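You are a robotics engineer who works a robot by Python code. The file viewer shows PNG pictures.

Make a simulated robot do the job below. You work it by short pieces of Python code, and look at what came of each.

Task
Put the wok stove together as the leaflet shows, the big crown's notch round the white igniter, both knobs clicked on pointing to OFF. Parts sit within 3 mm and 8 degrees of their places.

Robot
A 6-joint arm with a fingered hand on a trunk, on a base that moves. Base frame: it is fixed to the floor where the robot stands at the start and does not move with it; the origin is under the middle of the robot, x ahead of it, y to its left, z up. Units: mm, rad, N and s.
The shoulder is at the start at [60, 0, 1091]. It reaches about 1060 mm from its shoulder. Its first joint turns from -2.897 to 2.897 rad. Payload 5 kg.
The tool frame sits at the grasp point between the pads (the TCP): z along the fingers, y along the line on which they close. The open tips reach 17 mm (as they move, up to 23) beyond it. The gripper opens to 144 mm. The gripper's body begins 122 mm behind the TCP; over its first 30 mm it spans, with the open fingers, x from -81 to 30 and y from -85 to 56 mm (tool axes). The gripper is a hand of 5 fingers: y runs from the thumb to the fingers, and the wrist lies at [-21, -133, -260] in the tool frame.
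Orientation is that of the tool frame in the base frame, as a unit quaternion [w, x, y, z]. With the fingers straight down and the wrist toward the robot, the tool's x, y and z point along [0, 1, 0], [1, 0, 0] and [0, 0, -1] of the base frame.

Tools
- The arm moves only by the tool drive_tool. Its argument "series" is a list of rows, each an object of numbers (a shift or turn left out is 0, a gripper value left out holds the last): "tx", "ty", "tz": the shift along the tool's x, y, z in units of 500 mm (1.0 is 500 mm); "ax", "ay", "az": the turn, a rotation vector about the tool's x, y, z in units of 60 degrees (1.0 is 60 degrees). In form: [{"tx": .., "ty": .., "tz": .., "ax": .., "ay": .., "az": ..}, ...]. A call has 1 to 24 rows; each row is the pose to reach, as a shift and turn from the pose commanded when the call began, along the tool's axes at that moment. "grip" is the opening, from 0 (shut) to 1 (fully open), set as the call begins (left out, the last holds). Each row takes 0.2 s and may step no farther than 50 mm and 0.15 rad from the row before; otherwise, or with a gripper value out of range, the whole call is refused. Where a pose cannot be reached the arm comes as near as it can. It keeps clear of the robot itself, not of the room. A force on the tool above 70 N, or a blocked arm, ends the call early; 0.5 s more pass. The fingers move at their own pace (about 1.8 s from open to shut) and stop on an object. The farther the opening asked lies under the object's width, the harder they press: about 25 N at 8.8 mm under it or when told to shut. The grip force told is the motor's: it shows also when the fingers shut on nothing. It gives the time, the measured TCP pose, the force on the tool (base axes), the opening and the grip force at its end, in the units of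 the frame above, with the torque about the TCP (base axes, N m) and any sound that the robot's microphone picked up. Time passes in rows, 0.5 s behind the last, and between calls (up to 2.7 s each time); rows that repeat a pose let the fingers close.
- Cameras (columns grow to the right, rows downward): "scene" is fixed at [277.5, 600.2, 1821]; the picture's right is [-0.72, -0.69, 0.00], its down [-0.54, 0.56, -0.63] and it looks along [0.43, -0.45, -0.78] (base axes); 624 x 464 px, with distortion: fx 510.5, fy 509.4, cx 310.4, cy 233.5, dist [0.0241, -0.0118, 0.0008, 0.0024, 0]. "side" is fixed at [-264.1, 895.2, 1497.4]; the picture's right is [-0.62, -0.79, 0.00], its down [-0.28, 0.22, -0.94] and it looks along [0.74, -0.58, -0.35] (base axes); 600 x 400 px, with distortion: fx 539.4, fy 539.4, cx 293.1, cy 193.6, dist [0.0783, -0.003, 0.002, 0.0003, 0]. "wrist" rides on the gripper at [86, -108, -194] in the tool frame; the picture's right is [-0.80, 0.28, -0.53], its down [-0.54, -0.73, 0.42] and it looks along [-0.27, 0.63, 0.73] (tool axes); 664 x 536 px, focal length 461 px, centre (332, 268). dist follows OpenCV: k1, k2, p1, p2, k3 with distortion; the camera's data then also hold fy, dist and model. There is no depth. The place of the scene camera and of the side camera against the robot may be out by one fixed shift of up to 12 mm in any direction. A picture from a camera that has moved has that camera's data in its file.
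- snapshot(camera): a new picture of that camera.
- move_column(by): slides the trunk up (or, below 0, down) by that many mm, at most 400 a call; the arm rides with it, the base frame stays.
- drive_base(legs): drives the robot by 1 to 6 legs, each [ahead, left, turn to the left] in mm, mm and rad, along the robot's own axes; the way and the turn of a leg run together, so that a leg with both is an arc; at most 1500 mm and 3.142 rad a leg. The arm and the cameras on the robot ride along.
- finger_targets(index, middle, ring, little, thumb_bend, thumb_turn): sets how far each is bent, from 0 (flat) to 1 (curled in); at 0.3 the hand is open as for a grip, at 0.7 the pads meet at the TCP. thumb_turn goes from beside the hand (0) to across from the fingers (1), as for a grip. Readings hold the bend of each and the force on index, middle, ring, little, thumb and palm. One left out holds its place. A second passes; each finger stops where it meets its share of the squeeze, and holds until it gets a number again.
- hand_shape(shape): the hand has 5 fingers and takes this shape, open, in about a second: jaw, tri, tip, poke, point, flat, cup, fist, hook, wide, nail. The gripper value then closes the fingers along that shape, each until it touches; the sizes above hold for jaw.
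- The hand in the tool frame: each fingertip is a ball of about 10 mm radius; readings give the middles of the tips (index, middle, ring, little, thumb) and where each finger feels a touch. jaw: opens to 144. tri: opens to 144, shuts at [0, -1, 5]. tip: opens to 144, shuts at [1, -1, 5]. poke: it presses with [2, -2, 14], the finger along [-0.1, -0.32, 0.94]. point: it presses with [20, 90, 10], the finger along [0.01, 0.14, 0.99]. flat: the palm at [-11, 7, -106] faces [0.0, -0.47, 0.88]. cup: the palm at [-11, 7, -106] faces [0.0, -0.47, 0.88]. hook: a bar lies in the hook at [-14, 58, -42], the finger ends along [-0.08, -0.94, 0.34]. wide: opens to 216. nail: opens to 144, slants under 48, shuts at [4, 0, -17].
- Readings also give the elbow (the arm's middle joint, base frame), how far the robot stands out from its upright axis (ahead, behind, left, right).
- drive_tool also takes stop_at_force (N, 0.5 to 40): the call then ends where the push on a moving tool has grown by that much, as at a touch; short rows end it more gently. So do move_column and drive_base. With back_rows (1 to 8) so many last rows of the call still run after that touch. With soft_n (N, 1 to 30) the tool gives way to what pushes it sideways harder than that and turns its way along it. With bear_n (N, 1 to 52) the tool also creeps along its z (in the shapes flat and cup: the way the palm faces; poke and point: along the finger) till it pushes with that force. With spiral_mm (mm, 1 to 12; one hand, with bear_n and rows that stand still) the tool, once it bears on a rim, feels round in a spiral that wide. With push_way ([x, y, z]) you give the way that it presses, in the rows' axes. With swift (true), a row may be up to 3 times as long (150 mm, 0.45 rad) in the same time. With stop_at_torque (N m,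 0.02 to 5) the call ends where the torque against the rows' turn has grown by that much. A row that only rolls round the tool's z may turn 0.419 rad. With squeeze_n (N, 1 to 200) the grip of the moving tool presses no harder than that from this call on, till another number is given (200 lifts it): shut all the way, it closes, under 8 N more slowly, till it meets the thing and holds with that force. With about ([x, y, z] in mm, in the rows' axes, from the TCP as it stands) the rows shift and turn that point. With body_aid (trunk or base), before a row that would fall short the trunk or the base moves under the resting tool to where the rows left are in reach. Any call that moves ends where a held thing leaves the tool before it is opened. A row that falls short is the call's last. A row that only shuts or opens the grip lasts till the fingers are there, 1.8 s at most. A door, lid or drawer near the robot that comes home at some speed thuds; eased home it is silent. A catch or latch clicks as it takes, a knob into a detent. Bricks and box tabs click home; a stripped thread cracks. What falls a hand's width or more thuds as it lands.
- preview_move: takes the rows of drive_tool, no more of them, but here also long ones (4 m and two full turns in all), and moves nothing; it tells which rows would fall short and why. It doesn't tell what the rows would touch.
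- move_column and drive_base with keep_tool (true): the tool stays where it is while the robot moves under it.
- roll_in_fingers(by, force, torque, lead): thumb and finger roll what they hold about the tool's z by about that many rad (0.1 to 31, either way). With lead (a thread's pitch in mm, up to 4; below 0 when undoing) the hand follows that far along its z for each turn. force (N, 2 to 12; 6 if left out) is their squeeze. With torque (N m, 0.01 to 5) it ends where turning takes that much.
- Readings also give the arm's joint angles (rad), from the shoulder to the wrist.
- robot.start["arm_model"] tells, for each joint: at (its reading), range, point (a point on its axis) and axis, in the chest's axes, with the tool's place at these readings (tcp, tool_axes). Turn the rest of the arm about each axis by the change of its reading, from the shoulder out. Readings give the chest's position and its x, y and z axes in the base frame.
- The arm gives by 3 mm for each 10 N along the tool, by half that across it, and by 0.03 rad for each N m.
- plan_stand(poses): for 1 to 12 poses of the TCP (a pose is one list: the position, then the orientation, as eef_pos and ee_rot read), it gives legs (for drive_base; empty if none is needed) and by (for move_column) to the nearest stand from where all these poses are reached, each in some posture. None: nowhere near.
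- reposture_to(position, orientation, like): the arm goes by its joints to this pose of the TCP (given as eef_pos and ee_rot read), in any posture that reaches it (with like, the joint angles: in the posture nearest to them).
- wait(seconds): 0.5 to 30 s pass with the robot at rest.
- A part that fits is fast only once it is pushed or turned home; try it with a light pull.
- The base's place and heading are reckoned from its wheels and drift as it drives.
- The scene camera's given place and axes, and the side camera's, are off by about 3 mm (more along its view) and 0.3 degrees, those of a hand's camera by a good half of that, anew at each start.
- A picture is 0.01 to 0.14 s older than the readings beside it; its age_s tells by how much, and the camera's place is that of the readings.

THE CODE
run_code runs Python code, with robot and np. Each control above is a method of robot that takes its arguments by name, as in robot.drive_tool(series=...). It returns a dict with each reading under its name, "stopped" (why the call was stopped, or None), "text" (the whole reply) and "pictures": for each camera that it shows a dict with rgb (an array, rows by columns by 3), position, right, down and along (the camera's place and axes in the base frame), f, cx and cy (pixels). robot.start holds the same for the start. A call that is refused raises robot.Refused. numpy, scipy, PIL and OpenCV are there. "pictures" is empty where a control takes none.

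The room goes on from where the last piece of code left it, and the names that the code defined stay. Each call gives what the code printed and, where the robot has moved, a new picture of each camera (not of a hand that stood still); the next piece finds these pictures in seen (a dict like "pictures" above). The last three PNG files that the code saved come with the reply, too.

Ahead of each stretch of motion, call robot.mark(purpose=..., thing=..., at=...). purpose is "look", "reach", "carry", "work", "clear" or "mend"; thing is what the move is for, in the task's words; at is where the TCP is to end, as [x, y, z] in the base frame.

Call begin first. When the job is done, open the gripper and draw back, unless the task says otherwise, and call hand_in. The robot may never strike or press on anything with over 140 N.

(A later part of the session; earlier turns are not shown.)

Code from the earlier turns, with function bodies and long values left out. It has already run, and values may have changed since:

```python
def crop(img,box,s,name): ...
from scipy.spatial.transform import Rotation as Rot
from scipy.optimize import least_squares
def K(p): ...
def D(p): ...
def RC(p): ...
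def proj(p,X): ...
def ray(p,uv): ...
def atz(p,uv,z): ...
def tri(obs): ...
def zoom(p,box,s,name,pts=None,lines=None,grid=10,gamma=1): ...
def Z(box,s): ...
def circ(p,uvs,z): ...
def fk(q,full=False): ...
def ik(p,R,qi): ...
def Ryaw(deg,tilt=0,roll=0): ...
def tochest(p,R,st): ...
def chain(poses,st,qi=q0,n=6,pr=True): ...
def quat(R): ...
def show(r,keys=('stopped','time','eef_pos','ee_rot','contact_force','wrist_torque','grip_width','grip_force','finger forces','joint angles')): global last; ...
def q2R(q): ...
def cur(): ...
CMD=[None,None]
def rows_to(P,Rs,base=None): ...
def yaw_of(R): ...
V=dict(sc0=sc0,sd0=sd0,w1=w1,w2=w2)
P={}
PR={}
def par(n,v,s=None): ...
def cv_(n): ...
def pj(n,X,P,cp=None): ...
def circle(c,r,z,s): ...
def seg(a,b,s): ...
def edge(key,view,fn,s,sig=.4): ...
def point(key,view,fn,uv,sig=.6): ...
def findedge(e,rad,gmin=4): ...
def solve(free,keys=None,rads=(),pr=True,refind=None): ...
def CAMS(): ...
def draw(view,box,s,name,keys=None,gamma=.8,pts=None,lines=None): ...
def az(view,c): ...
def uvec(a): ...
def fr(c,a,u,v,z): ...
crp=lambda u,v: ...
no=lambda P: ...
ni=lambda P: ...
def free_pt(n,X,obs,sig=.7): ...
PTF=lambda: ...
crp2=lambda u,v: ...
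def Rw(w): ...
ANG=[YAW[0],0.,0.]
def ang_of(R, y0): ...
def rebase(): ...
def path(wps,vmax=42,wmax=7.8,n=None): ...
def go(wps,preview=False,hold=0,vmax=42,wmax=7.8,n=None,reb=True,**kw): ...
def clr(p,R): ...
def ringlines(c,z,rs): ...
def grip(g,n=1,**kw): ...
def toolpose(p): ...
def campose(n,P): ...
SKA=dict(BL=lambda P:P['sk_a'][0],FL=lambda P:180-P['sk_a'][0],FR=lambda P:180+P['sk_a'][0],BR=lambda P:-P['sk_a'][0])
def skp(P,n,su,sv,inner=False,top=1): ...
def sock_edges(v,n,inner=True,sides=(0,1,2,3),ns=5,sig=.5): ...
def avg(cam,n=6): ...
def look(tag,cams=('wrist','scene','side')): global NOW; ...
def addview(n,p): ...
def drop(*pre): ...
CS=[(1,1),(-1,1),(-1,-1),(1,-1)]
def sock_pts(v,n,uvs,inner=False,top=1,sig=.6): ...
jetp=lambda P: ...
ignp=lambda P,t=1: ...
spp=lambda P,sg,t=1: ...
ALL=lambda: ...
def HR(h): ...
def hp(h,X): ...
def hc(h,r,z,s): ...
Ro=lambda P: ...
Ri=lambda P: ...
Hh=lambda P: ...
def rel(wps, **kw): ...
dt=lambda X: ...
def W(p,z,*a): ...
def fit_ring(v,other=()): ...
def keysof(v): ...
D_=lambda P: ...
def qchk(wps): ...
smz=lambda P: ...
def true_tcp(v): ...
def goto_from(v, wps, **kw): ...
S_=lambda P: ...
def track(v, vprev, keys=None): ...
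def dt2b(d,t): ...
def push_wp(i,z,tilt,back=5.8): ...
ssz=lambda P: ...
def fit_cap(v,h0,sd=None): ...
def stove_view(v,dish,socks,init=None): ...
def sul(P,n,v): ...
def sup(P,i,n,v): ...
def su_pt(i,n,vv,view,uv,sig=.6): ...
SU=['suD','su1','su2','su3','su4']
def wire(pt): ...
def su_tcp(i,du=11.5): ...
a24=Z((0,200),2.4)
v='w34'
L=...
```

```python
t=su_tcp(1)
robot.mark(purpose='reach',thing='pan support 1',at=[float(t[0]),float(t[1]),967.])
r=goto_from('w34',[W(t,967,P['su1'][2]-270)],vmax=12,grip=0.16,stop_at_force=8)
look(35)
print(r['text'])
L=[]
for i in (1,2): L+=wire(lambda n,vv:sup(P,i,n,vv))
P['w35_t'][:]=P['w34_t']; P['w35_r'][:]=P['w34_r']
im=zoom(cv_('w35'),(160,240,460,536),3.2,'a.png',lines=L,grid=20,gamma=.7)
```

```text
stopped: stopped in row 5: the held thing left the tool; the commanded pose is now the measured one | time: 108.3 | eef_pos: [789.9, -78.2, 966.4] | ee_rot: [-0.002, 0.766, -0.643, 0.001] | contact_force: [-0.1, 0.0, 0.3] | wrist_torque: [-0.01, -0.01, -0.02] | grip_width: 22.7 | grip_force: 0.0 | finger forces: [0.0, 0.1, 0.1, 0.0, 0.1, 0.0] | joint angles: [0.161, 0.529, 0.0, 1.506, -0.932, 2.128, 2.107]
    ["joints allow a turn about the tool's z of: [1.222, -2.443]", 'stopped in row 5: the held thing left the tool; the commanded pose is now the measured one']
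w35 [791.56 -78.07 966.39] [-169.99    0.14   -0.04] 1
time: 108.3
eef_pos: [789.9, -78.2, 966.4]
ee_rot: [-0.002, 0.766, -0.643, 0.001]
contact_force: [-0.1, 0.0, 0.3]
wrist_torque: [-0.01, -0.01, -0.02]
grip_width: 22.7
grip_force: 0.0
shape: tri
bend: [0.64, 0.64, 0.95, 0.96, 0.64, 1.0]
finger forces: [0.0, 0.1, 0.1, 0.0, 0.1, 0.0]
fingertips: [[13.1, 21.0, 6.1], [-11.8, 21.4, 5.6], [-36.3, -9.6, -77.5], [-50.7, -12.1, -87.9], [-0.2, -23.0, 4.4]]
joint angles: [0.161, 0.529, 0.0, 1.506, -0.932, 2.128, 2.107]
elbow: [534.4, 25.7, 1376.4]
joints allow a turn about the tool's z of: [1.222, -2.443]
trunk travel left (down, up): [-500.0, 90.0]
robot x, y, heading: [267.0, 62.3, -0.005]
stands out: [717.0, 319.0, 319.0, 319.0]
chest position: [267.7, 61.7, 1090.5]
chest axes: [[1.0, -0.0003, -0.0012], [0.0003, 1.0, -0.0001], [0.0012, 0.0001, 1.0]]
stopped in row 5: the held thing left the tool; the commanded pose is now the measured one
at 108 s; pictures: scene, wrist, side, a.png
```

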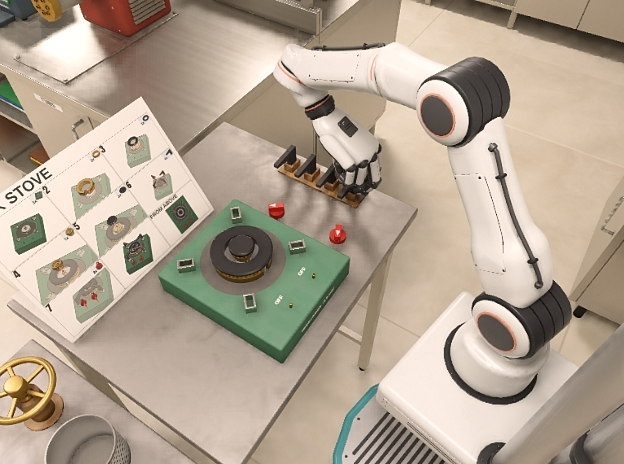

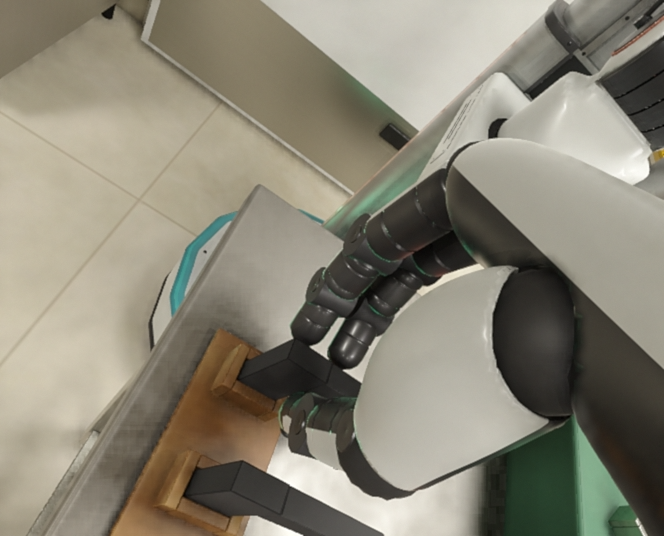

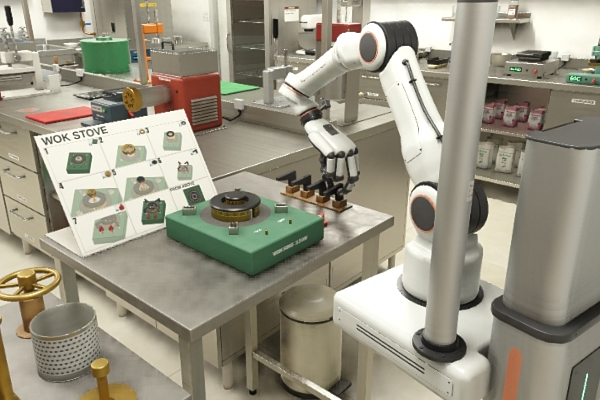

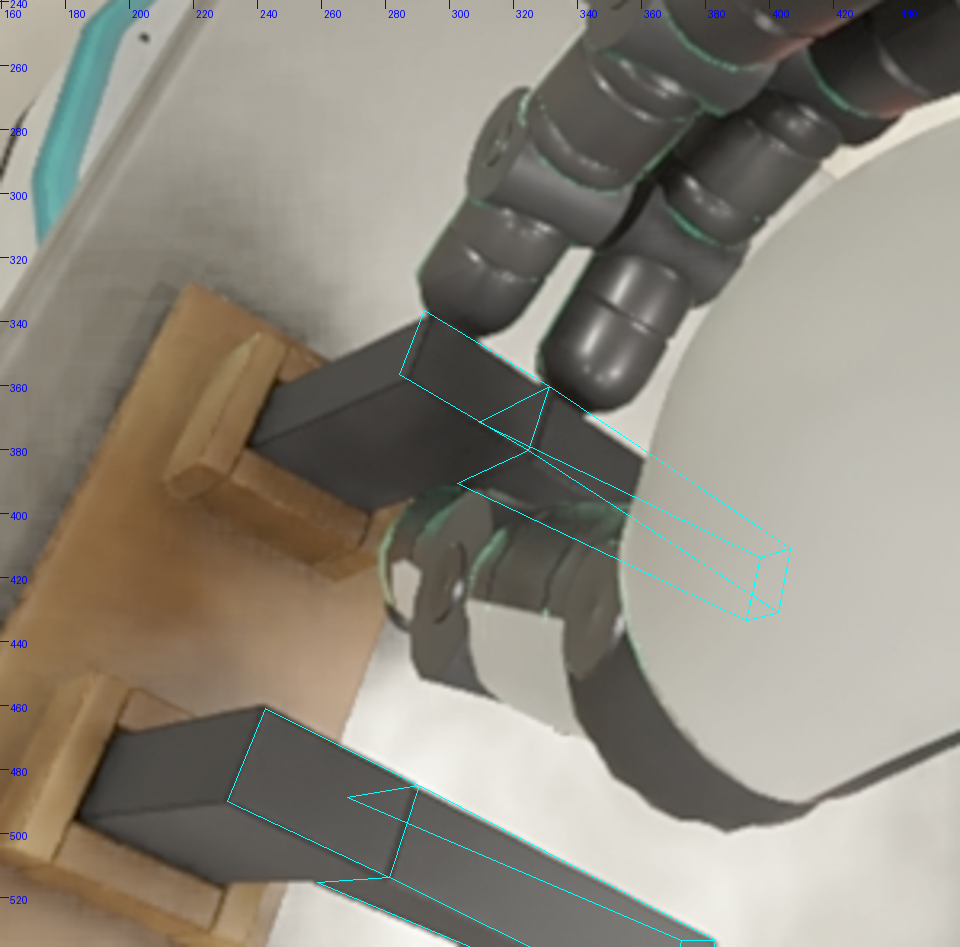

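```python
r=grip(0.0,n=6,squeeze_n=20)
look(36,('wrist',))
P['w36_t'][:]=P['w34_t']; P['w36_r'][:]=P['w34_r']
im=zoom(cv_('w36'),(160,240,460,536),3.2,'a.png',lines=L,grid=20,gamma=.7)
```

```text
stopped: None | time: 110.5 | eef_pos: [789.8, -78.2, 966.3] | ee_rot: [-0.002, 0.766, -0.643, 0.001] | contact_force: [0.0, 0.1, -0.5] | wrist_torque: [-0.03, 0.05, 0.0] | grip_width: 6.5 | grip_force: 20.4 | finger forces: [9.0, 9.2, 0.0, 0.1, 18.0, 0.0] | joint angles: [0.161, 0.529, 0.0, 1.506, -0.932, 2.129, 2.105]
    ['mean force: [0.2, 0.17, 0.12]', 'touch: [[12.5, 4.9, 6.8], [-13.0, 5.6, 4.5], -, -, [0.5, -5.6, 3.8]]', "joints allow a turn about the tool's z of: [1.222, -2.443]"]
    [[13.6, 12.4, 6.3], [-12.3, 13.1, 3.9], [-34.6, -7.8, -91.8], [-52.5, -8.5, -99.0], [0.7, -15.6, 3.7]]
w36 [791.52 -77.92 966.28] [-170.      0.1    -0.05] 1
at 111 s; pictures: scene, wrist, side, a.png
```

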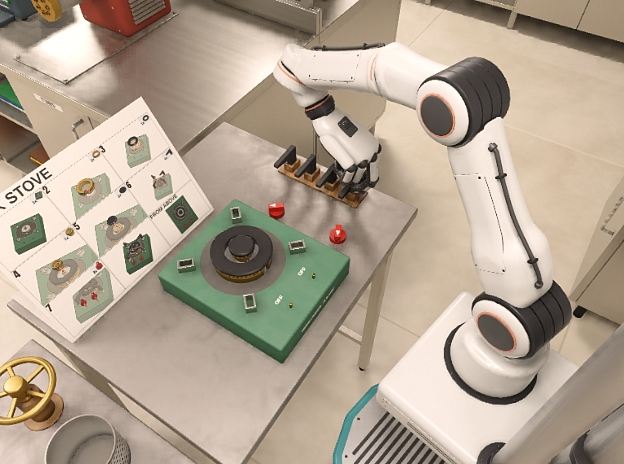

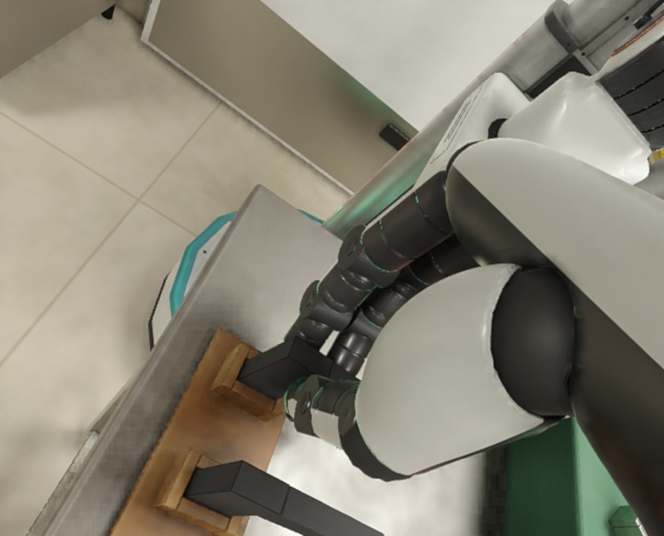

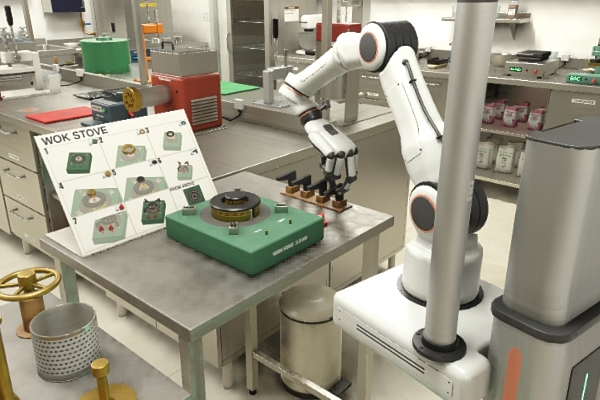

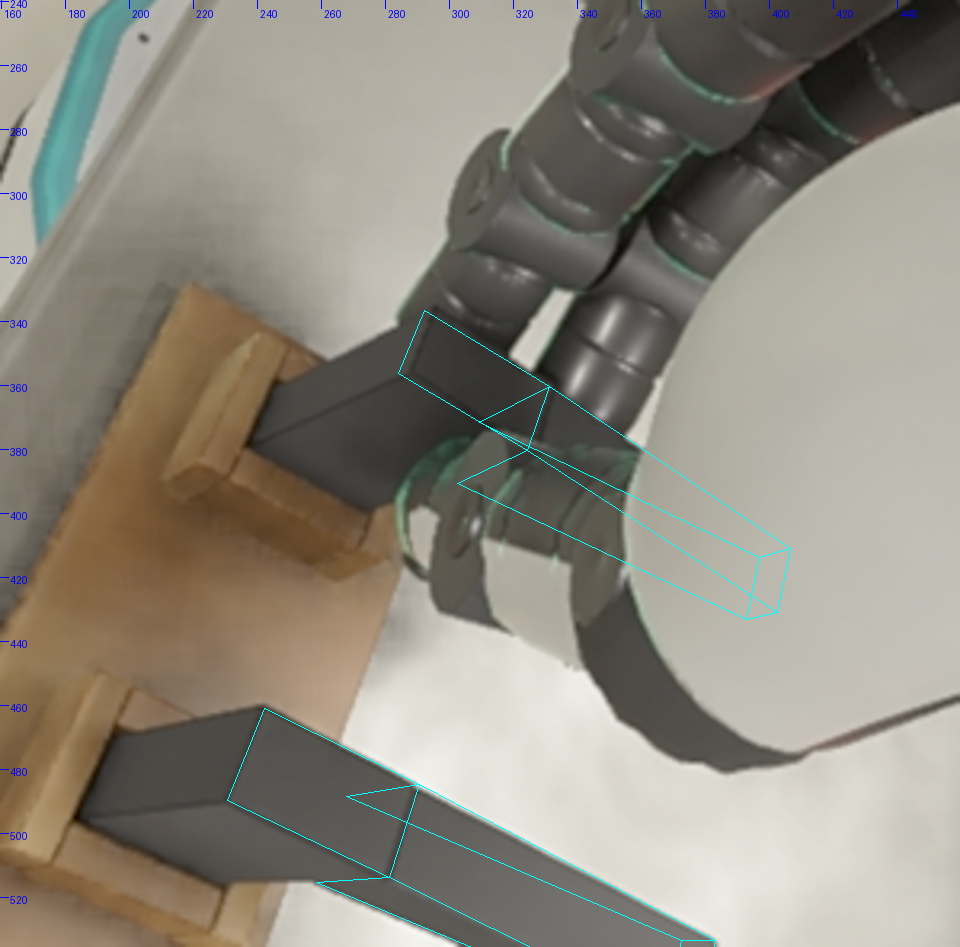

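```python
def sk_c(n): return fr(P['st'],P['st_a'][0]+SKA[n](P),P['sk'][0],0,P['st_z']+P['sk'][3])
def sk_dir(n): return P['st_a'][0]+SKA[n](P)+180
for n in SKA: print(n,sk_c(n),sk_dir(n))
c=cur()[0]
tgt=sk_c('BL')+11.5*np.r_[uvec(sk_dir('BL'))[:2],0]
wps=[(c[0],c[1],c[2]+14,-170),(c[0],c[1],c[2]+36,-170),(800,0,1062,-140),(848,190,1097,-72),(tgt[0]-3,tgt[1]-12,1092,-36),(tgt[0],tgt[1],1062,-34.56)]
Q=go(wps,preview=True); print(Q.round(1))
```

```text
BL [870.96 341.5  988.06] 235.51411516850246
FL [714.28 312.61 988.06] 325.3845078475223
FR [743.24 155.57 988.06] 415.5141151685025
BR [899.92 184.47 988.06] 145.38450784752226
21 rows; every row is in reach
fingertips at the last pose, as now bent (base frame): [[884.0, 335.0, 1056.0], [869.0, 315.0, 1057.0], [839.0, 308.0, 1154.0], [829.0, 294.0, 1161.0], [853.0, 341.0, 1058.0]]
[[ 789.8  -78.2  986.9 -170.     0.     0. ]
 [ 790.5  -72.5 1020.5 -167.8    0.     0. ]
 [ 792.8  -52.7 1038.9 -160.1    0.     0. ]
 [ 795.3  -32.9 1049.6 -152.5    0.     0. ]
 [ 798.   -12.8 1057.6 -144.8    0.     0. ]
 [ 801.3    7.6 1064.5 -137.2    0.     0. ]
 [ 805.7   27.9 1070.9 -129.5    0.     0. ]
 [ 811.    48.2 1076.8 -121.9    0.     0. ]
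 [ 817.    68.5 1082.1 -114.2    0.     0. ]
 [ 823.2   89.1 1086.7 -106.6    0.     0. ]
 [ 829.6  110.2 1090.6  -98.9    0.     0. ]
 [ 835.6  131.8 1093.6  -91.3    0.     0. ]
 [ 841.2  154.2 1095.7  -83.6    0.     0. ]
 [ 846.   177.5 1096.8  -76.     0.     0. ]
 [ 849.6  201.7 1097.   -68.3    0.     0. ]
 [ 852.1  226.4 1096.8  -60.7    0.     0. ]
 [ 854.3  251.7 1096.3  -53.     0.     0. ]
 [ 856.6  278.6 1095.3  -45.4    0.     0. ]
 [ 859.9  310.2 1093.2  -37.7    0.     0. ]
 [ 863.3  328.1 1075.8  -34.9    0.     0. ]
 [ 864.4  332.  1062.   -34.6    0.     0. ]]
at 111 s; pictures: scene, wrist, side
```

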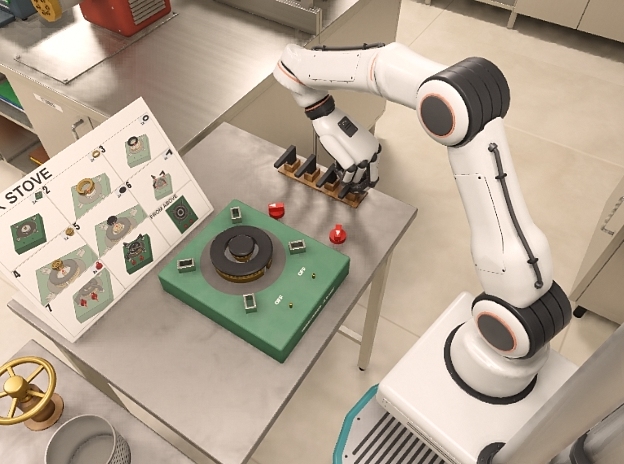

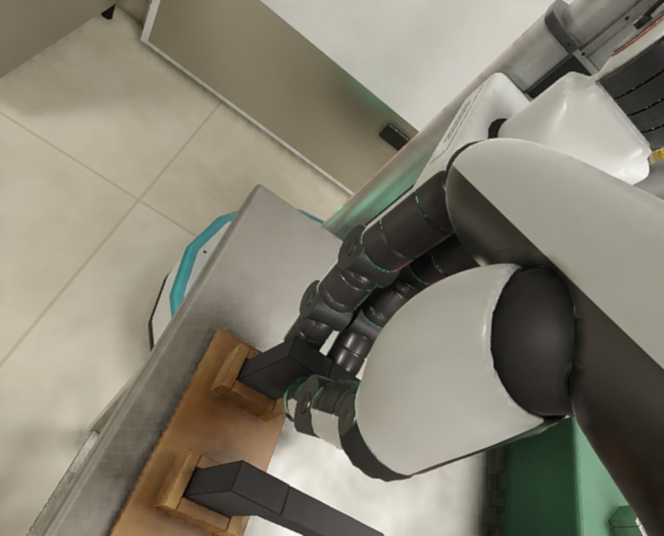

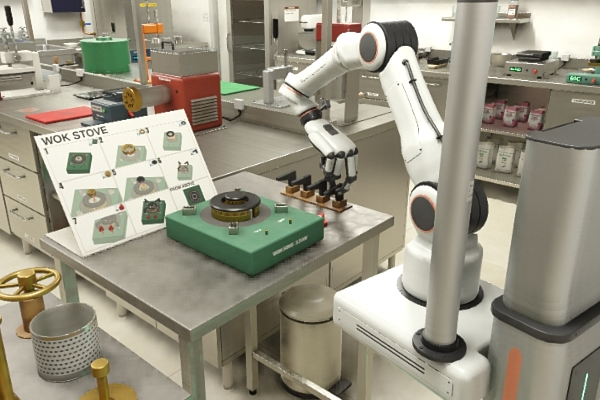

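```python
def runQ(Q,**kw):
    Q=np.array(Q,float)
    for i in range(0,len(Q),24):
        q=Q[i:i+24]
        r=robot.drive_tool(series=rows_to(q[:,:3],[Rw(w) for w in q]),**kw); show(r)
        ANG[:]=q[-1,3:]
        if r['stopped']: rebase(); return r
        CMD[:]=[q[-1,:3].copy(),Rw(q[-1])]
    print('   err',cur()[0]-CMD[0],np.degrees(Rot.from_matrix(cur()[1]@CMD[1].T).as_rotvec()))
    return r
def liftQ(dzs,wps,**kw):
    rebase(); b=np.r_[CMD[0],ANG]; Q0=np.array([b+[0,0,dz,0,0,0] for dz in dzs])
    keep=CMD[0].copy(); CMD[0]=Q0[-1,:3].copy()
    try: Q1=path(wps,**kw)
    finally: CMD[0]=keep
    return np.vstack([Q0,Q1])
c=cur()[0]
wps=[(c[0],c[1]+2,c[2]+46,-169),(800,0,1064,-140),(848,190,1097,-72),(tgt[0]-3,tgt[1]-12,1092,-36),(tgt[0],tgt[1],1062,-34.5)]
Q=liftQ([4,13,27],wps); print(len(Q)); print(Q[:6].round(1))
robot.mark(purpose='carry',thing='pan support 1',at=[float(tgt[0]),float(tgt[1]),1033.])
r=runQ(Q)
look(37)
```

```text
23
[[ 789.8  -78.2  970.3 -170.     0.2   -0.1]
 [ 789.8  -78.2  979.3 -170.     0.2   -0.1]
 [ 789.8  -78.2  993.3 -170.     0.2   -0.1]
 [ 789.8  -75.7 1014.  -168.8    0.     0. ]
 [ 791.4  -59.7 1036.4 -162.3    0.     0. ]
 [ 794.1  -39.1 1049.4 -154.5    0.     0. ]]
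stopped: None | time: 116.3 | eef_pos: [866.3, 333.5, 1061.8] | ee_rot: [-0.001, 0.886, 0.464, -0.002] | contact_force: [0.2, -0.5, -1.7] | wrist_torque: [0.0, 0.0, 0.04] | grip_width: 6.1 | grip_force: 20.2 | finger forces: [8.7, 9.1, 0.1, 0.0, 17.7, 0.0] | joint angles: [-0.668, 0.267, 0.0, 1.641, -1.063, 1.328, 1.173]
    ['touch: [[13.0, 5.6, 5.1], [-12.6, 5.8, 5.6], -, -, [-0.3, -5.9, 3.8]]', "joints allow a turn about the tool's z of: [1.222, -2.967]"]
   err [ 1.85  1.48 -0.2 ] [-0.01  0.26 -0.22]
w37 [ 865.7   333.69 1062.22] [-34.72   0.14   0.01] 1
at 116 s; pictures: scene, wrist, side
```

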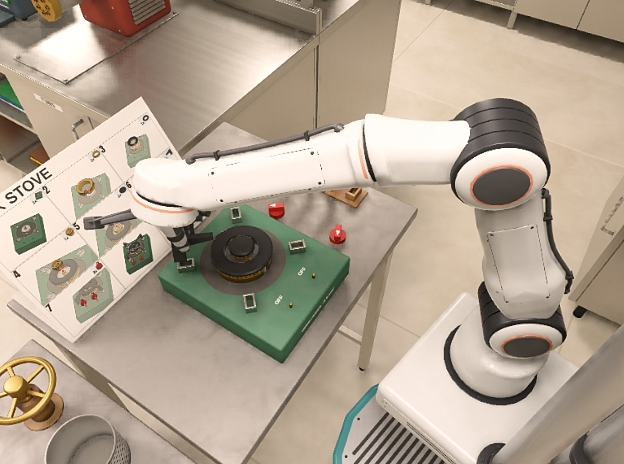

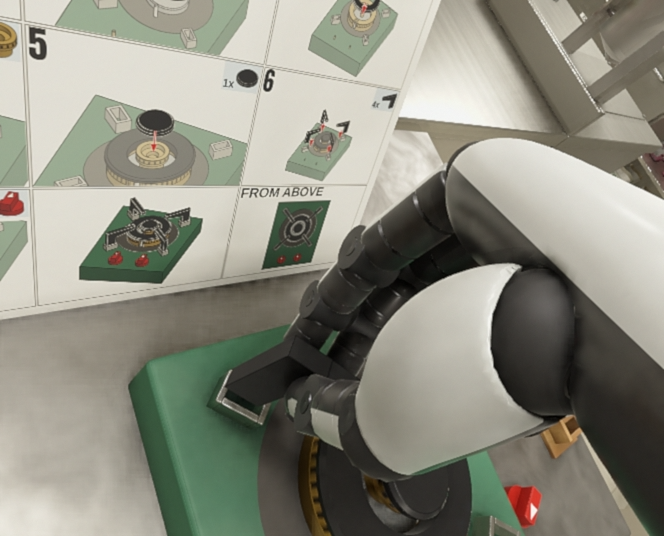

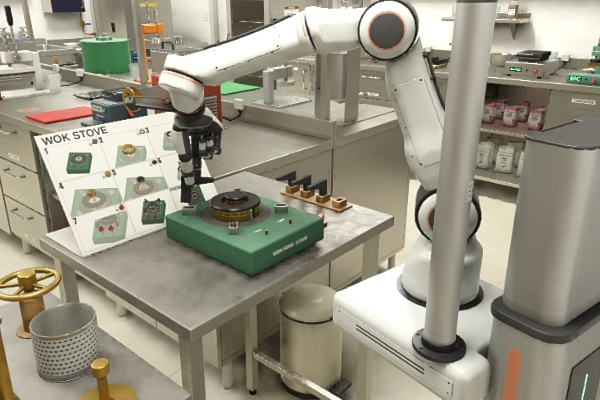

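```python
def sk_lines(n):
    L=[]
    for inn in (0,1):
        L.append(np.array([skp(P,n,*c,inn) for c in [(1,1),(-1,1),(-1,-1),(1,-1),(1,1)]]))
    for c in CS: L.append(np.array([skp(P,n,*c,0,1),skp(P,n,*c,0,0)]))
    return L
zoom(cv_('w37'),(195,325,355,445),7,'a.png',grid=10,gamma=.55)
zoom(cv_('sc37'),(160,215,230,285),12,'b.png',grid=10,gamma=.6)
zoom(cv_('sd37'),(170,160,230,225),13,'c.png',grid=10,gamma=.6)
print(pj('w37',np.array([skp(P,'BL',*c) for c in CS]),P),CS)
```

```text
[[214.91 399.06]
 [261.32 423.68]
 [273.27 393.69]
 [229.29 369.24]] [(1, 1), (-1, 1), (-1, -1), (1, -1)]
at 116 s; pictures: a.png, b.png, c.png
```

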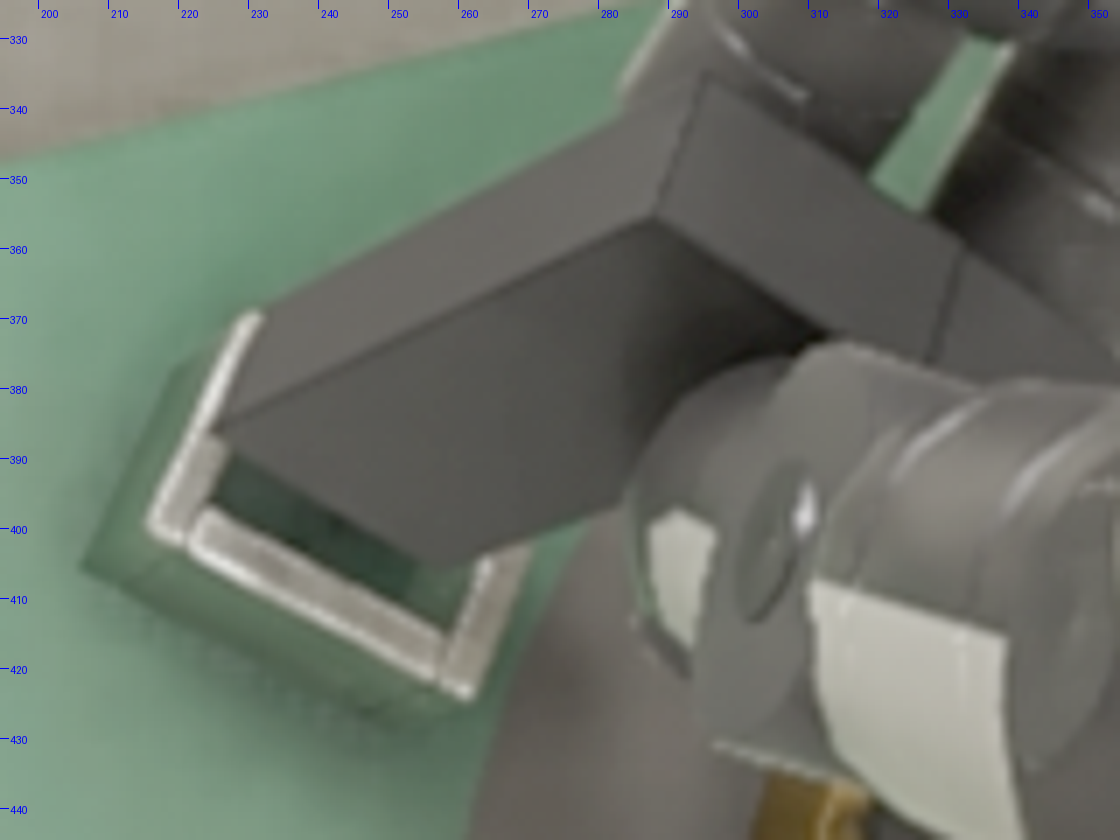

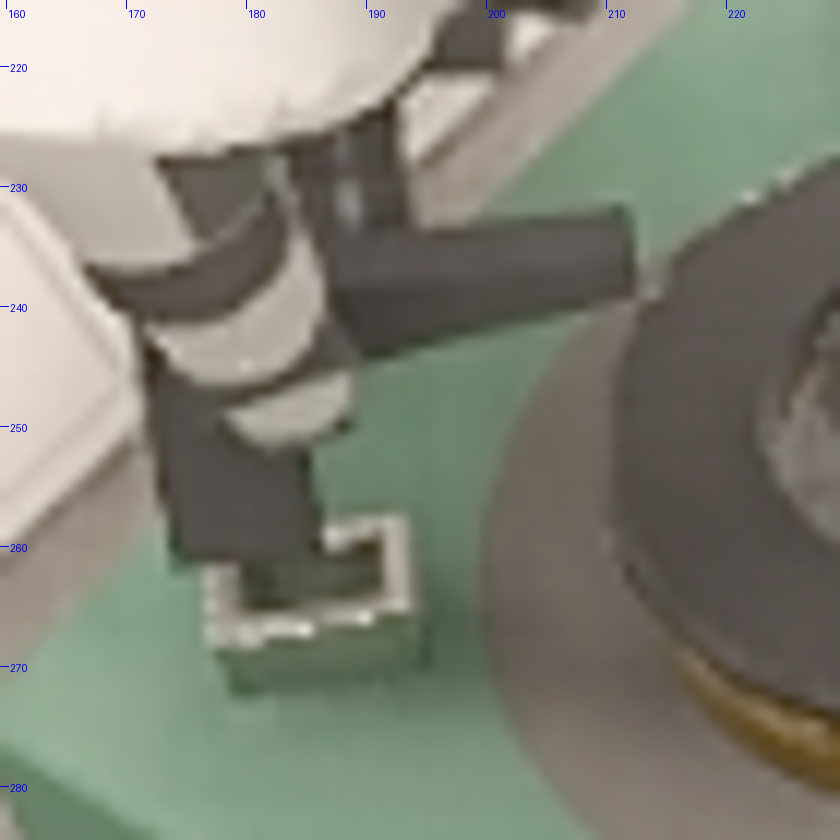

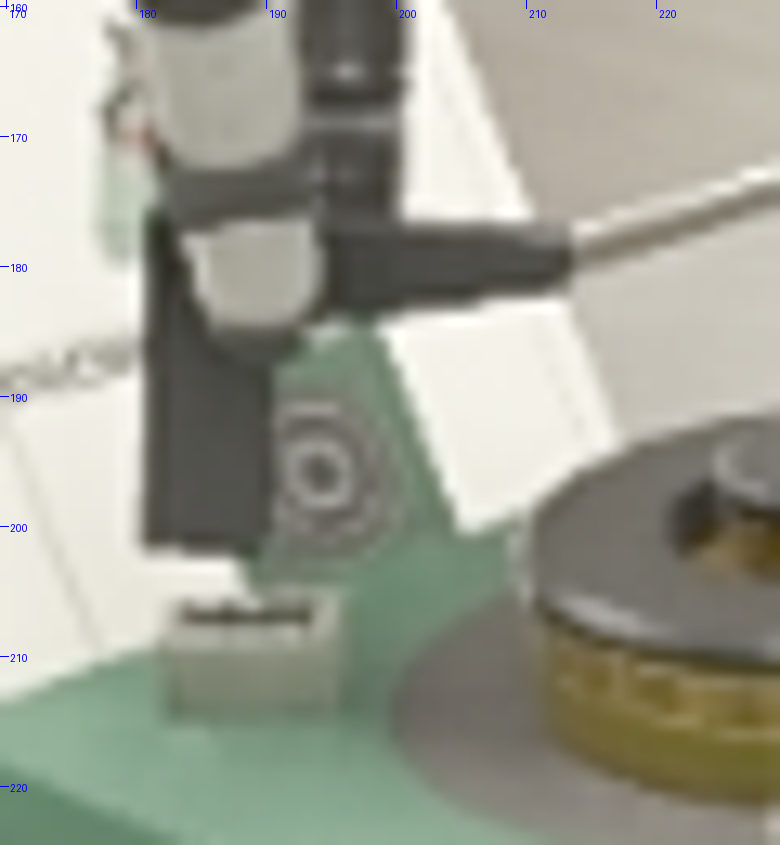

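```python
P['suL']=np.array([67.]); PR['suL']=(np.array([67.]),np.array([2.]))
def sl(P,n,v):
    pw,th=P['suD'][:2]
    if n=='bb': return np.array([-pw,v*th,-P['suL'][0]])
    if n=='fb': return np.array([pw,v*th,-P['suL'][0]])
    return sul(P,n,v)
def hs(P,n,v): return hp(P['h'],sl(P,n,v))[0]
def hs_pt(n,vv,view,uv,sig=.6): point(f'h_{n}{vv}{view}',view,lambda P:hs(P,n,vv),uv,sig)
def hs_edge(a,b,view,s,sig=.5): edge(f'h_e{a}{b}{view}',view,lambda P,s:seg(hs(P,*a),hs(P,*b),s),s,sig)
def hwire(pt=None):
    pt=pt or (lambda n,vv:hs(P,n,vv)); L=[]
    for vv in(-1,1): L.append(np.array([pt(n,vv) for n in('back','seam','tip','tipb','root','fb','bb','back')]))
    for n in('back','seam','tip','tipb','fb','bb'): L.append(np.array([pt(n,-1),pt(n,1)]))
    return L
drop('h_'); PR.pop('h',None)
z=Z((195,325),7)
sock_pts('w37','BL',[z(146,525),z(468,703),z(250,308)],sig=.7)
stove_view('w37',np.linspace(20,100,9),[])
draw('w37',(120,300,540,536),2.6,'a.png',lines=sk_lines('BL')+sk_lines('FR'),gamma=.6)
```

```text
{'st_dishw37': 0.71, 'sk_BL(1, -1)01w37': 1.17}
w37 true [ 866.37  333.87 1061.9 ] [ 0.67  0.19 -0.32]
at 116 s; pictures: a.png
```

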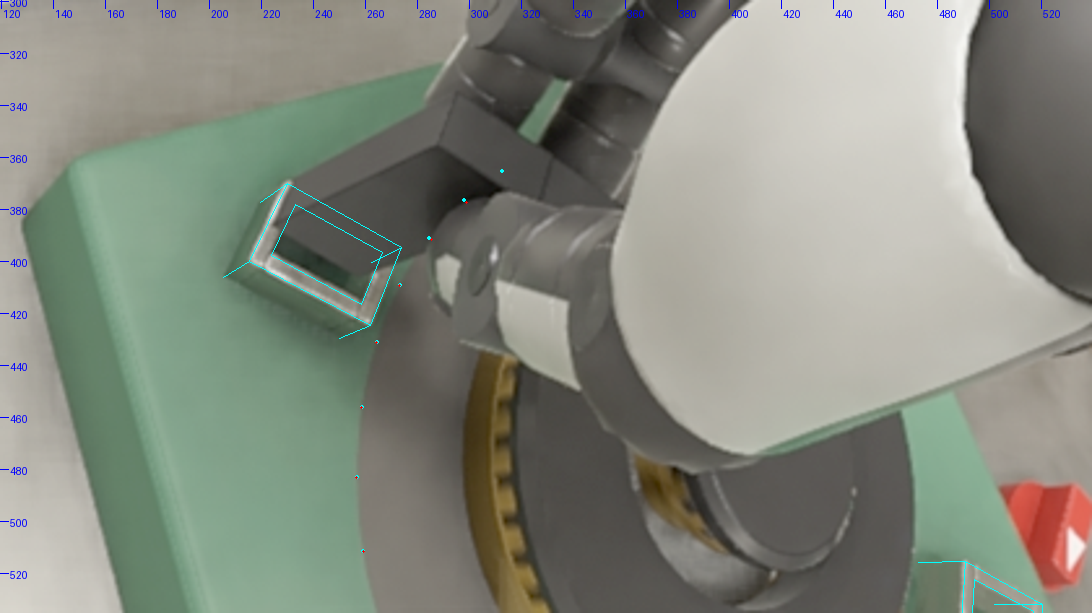

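```python
drop('st_dishw37'); stove_view('w37',np.linspace(58,100,9),[])
sock_edges('w37','BL',inner=True,sides=(0,),ns=5); 
solve(['w37_t','w37_r'],keys=keysof('w37'),rads=(1.2,)); print(true_tcp('w37'))
z=Z((195,325),7)
T=true_tcp('w37'); P['h']=np.r_[T[:2]-11.5*uvec(235.4)[:2],T[2]+4.7,0,0,235.4]
hs_pt('back',1,'w37',z(705,72)); hs_pt('back',-1,'w37',z(655,215)); hs_pt('seam',1,'w37',z(962,243)); hs_pt('bb',-1,'w37',z(213,428),.7); hs_pt('fb',-1,'w37',z(440,569),.7)
z=Z((160,215),12); hs_pt('bb',-1,'sc37',z(172,570),.6); hs_pt('tip',1,'sc37',z(628,207),.7); hs_pt('tipb',-1,'sc37',z(637,292),.7)
z=Z((170,160),13); hs_pt('bb',-1,'sd37',z(143,548),.6)
solve(['h','suL'],keys=['h_'])
hs_edge(('back',-1),('bb',-1),'w37',np.linspace(.1,.9,7)); hs_edge(('back',1),('bb',1),'w37',np.linspace(.3,.9,6)); hs_edge(('bb',-1),('fb',-1),'w37',np.linspace(.15,.85,5)); hs_edge(('fb',-1),('root',-1),'w37',np.linspace(.1,.5,5))
hs_edge(('back',-1),('bb',-1),'sd37',np.linspace(.2,.9,6)); hs_edge(('fb',1),('root',1),'sd37',np.linspace(.1,.6,4)); hs_edge(('bb',-1),('fb',-1),'sd37',np.linspace(.15,.75,4)); hs_edge(('seam',1),('tip',1),'sd37',np.linspace(.5,.8,3)); hs_edge(('root',-1),('tipb',-1),'sd37',np.linspace(.5,.9,4))
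hs_edge(('back',-1),('bb',-1),'sc37',np.linspace(.3,.9,5)); hs_edge(('fb',-1),('root',-1),'sc37',np.linspace(.1,.5,3)); hs_edge(('seam',1),('tip',1),'sc37',np.linspace(.4,.9,4)); hs_edge(('root',-1),('tipb',-1),'sc37',np.linspace(.3,.9,5))
solve(['h','suL'],keys=['h_'],rads=(1.5,1.2))
def post_off(n):
    b=hp(P['h'],[0,0,-P['suL'][0]])[0]; a=sk_dir(n); u=np.r_[uvec(a)[:2],0]; v=np.r_[uvec(a+90)[:2],0]; d=b-sk_c(n); ax=HR(P['h'])[:,2]
    print('post bottom',b,'off u,v,z',round(d@u,2),round(d@v,2),round(d[2],2),'top leans u,v deg',np.degrees([ax@u,ax@v]).round(2),'yaw err',round((P['h'][5]-a+180)%360-180,2))
    return d
post_off('BL')
draw('w37',(195,325,355,445),7,'a.png',keys=[],lines=hwire()+sk_lines('BL'),gamma=.55)
draw('sc37',(160,215,230,285),12,'b.png',keys=[],lines=hwire()+sk_lines('BL'),gamma=.6)
draw('sd37',(170,160,230,225),13,'c.png',keys=[],lines=hwire()+sk_lines('BL'),gamma=.6)
```

```text
{}
w37 true [ 866.05  333.86 1061.86] [ 0.35  0.17 -0.36]
{'sk_BL00w37': 0.71}
[ 866.13  333.77 1061.72]
h [ 872.49  341.97 1068.55    5.15   -1.48  236.68] +- [0.36 0.75 1.19 0.72 0.38 0.71]
suL [65.7] +- [1.14]
{}
h [ 872.25  342.82 1069.9     4.49   -1.37  235.58] +- [0.2  0.3  0.42 0.36 0.22 0.38]
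suL [67.15] +- [0.6]
{'h_bb-1w37': 1.02}
post bottom [ 873.85  348.08 1002.98] off u,v,z -7.06 -1.34 14.92 top leans u,v deg [4.47 1.41] yaw err 0.07
at 116 s; pictures: a.png, b.png, c.png
```

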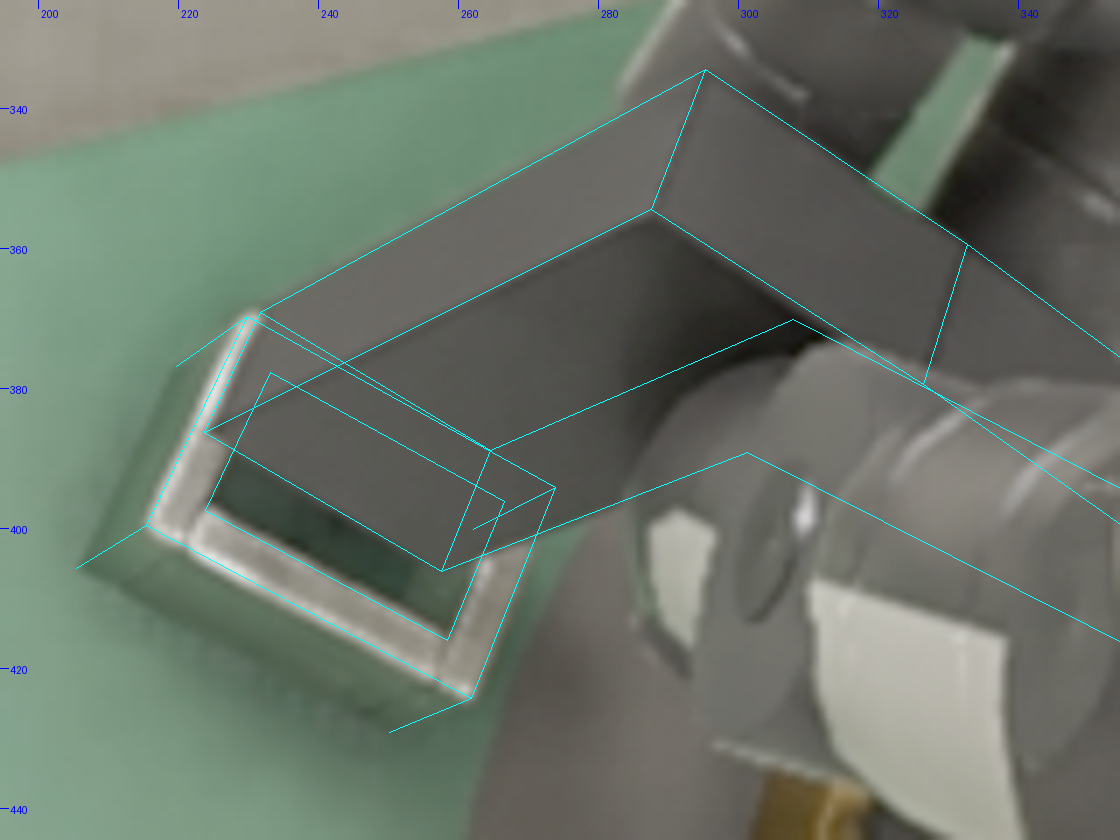

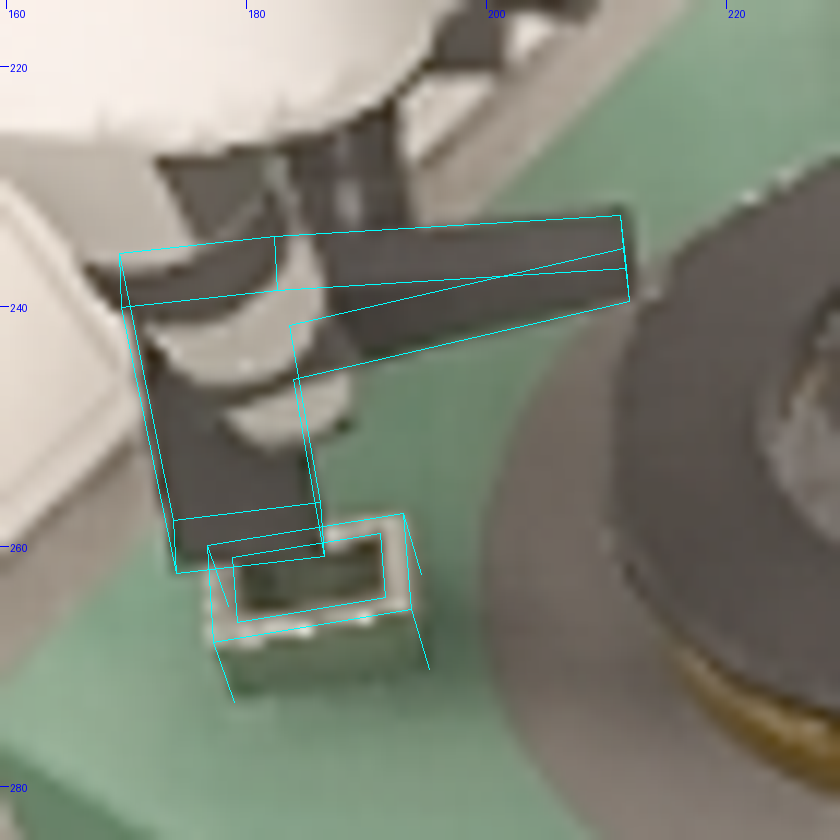

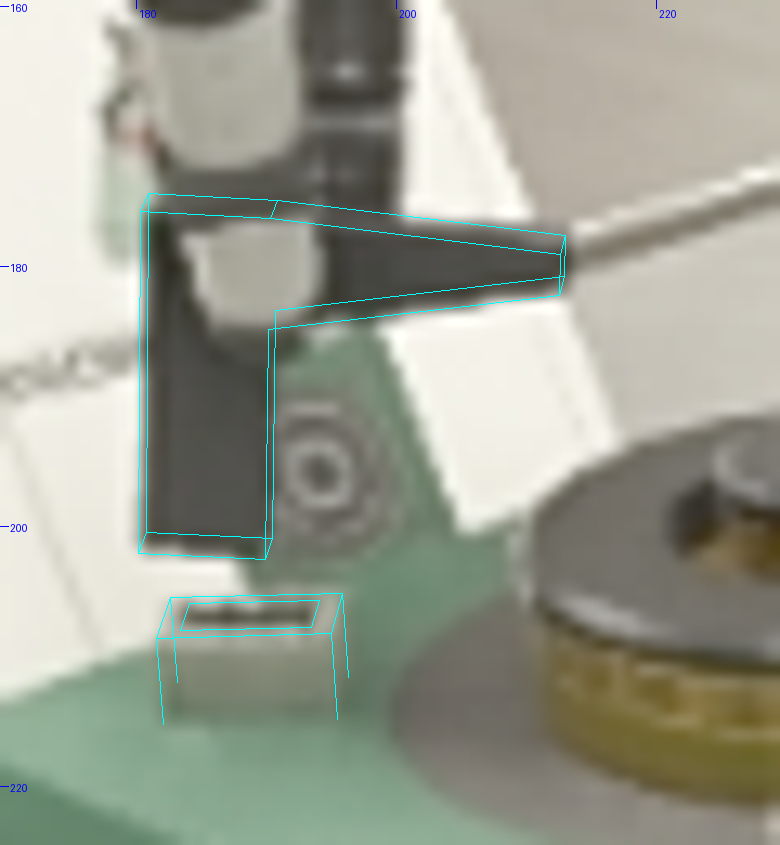

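```python
def view_tool(v):
    dR=Rot.from_rotvec(np.radians(P[v+'_r'])).as_matrix(); return true_tcp(v),dR@V[v]['tR']
def in_tool(v):
    T,R=view_tool(v); print('held in tool',R.T@(P['h'][:3]-T),'axes u,z',(R.T@HR(P['h'])[:,0]).round(3),(R.T@HR(P['h'])[:,2]).round(3)); return R.T@(P['h'][:3]-T),R.T@HR(P['h'])
def want(v,pos,Rd,ref=(0,0,0)):
    # relative waypoint that brings held-part point ref to pos with orientation Rd
    T,R=view_tool(v); Rh=HR(P['h']); dR=Rd@Rh.T; p=hp(P['h'],ref)[0]
    T2=pos+dR@(T-p); rebase(); R2=dR@CMD[1]
    return np.r_[CMD[0]+T2-T,ang_of(R2,ANG[0])]
in_tool('w37')
Rd=HR([0,0,0,0,0,sk_dir('BL')])
w=want('w37',sk_c('BL')+[0,0,3],Rd,(0,0,-P['suL'][0])); print(w,CMD[0],ANG)
```

```text
held in tool [10.93 -0.14 -8.18] axes u,z [-1.    0.    0.08] [-0.08  0.02 -1.  ]
[ 864.81  331.58 1050.99  -34.85   -1.23   -4.62] [ 866.3  333.5 1061.8] [np.float64(-34.717443634113444), np.float64(0.20780853553860545), np.float64(-0.14984142715945403)]
at 116 s; pictures: none, as the robot has not moved
```

```python
hT,hR=in_tool('w37')
r=go([w],reb=False,vmax=6,wmax=2.2)
look(38)
def carry_h(v,hT,hR):
    T,R=view_tool(v); Rh=R@hR
    q=least_squares(lambda a:Rot.from_matrix(HR(np.r_[0,0,0,a]).T@Rh).as_rotvec(),P['h'][3:]).x
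    P['h']=np.r_[T+R@hT,q]
P['w38_t'][:]=P['w37_t']; P['w38_r'][:]=P['w37_r']
carry_h('w38',hT,hR); post_off('BL')
draw('w38',(195,325,355,445),7,'a.png',keys=[],lines=hwire()+sk_lines('BL'),gamma=.55)
zoom(cv_('w38'),(195,325,355,445),7,'b.png',gamma=.55)
draw('sc38',(160,215,230,285),12,'c.png',keys=[],lines=hwire()+sk_lines('BL'),gamma=.6)
```

```text
held in tool [10.93 -0.14 -8.18] axes u,z [-1.    0.    0.08] [-0.08  0.02 -1.  ]
stopped: None | time: 117.4 | eef_pos: [866.3, 330.0, 1050.6] | ee_rot: [0.032, 0.885, 0.463, -0.031] | contact_force: [-0.6, 0.0, -2.0] | wrist_torque: [-0.01, 0.0, -0.01] | grip_width: 5.7 | grip_force: 20.2 | finger forces: [8.6, 9.6, 0.0, 0.1, 18.1, 0.0] | joint angles: [-0.689, 0.319, 0.0, 1.604, -1.129, 1.412, 1.138]
    ['touch: [[13.1, 4.7, 6.0], [-12.7, 5.4, 5.0], -, -, [0.4, -7.2, 3.8]]', "joints allow a turn about the tool's z of: [1.222, -2.967]"]
   err [ 1.49 -1.58 -0.39] [-0.4  -0.18  0.04]
w38 [ 866.05  331.02 1051.54] [-34.77  -1.58  -4.7 ] 1
post bottom [872.88 340.39 991.13] off u,v,z -0.17 2.22 3.07 top leans u,v deg [-0.24 -0.28] yaw err 0.1
at 117 s; pictures: scene, wrist, side, a.png, b.png, c.png
```

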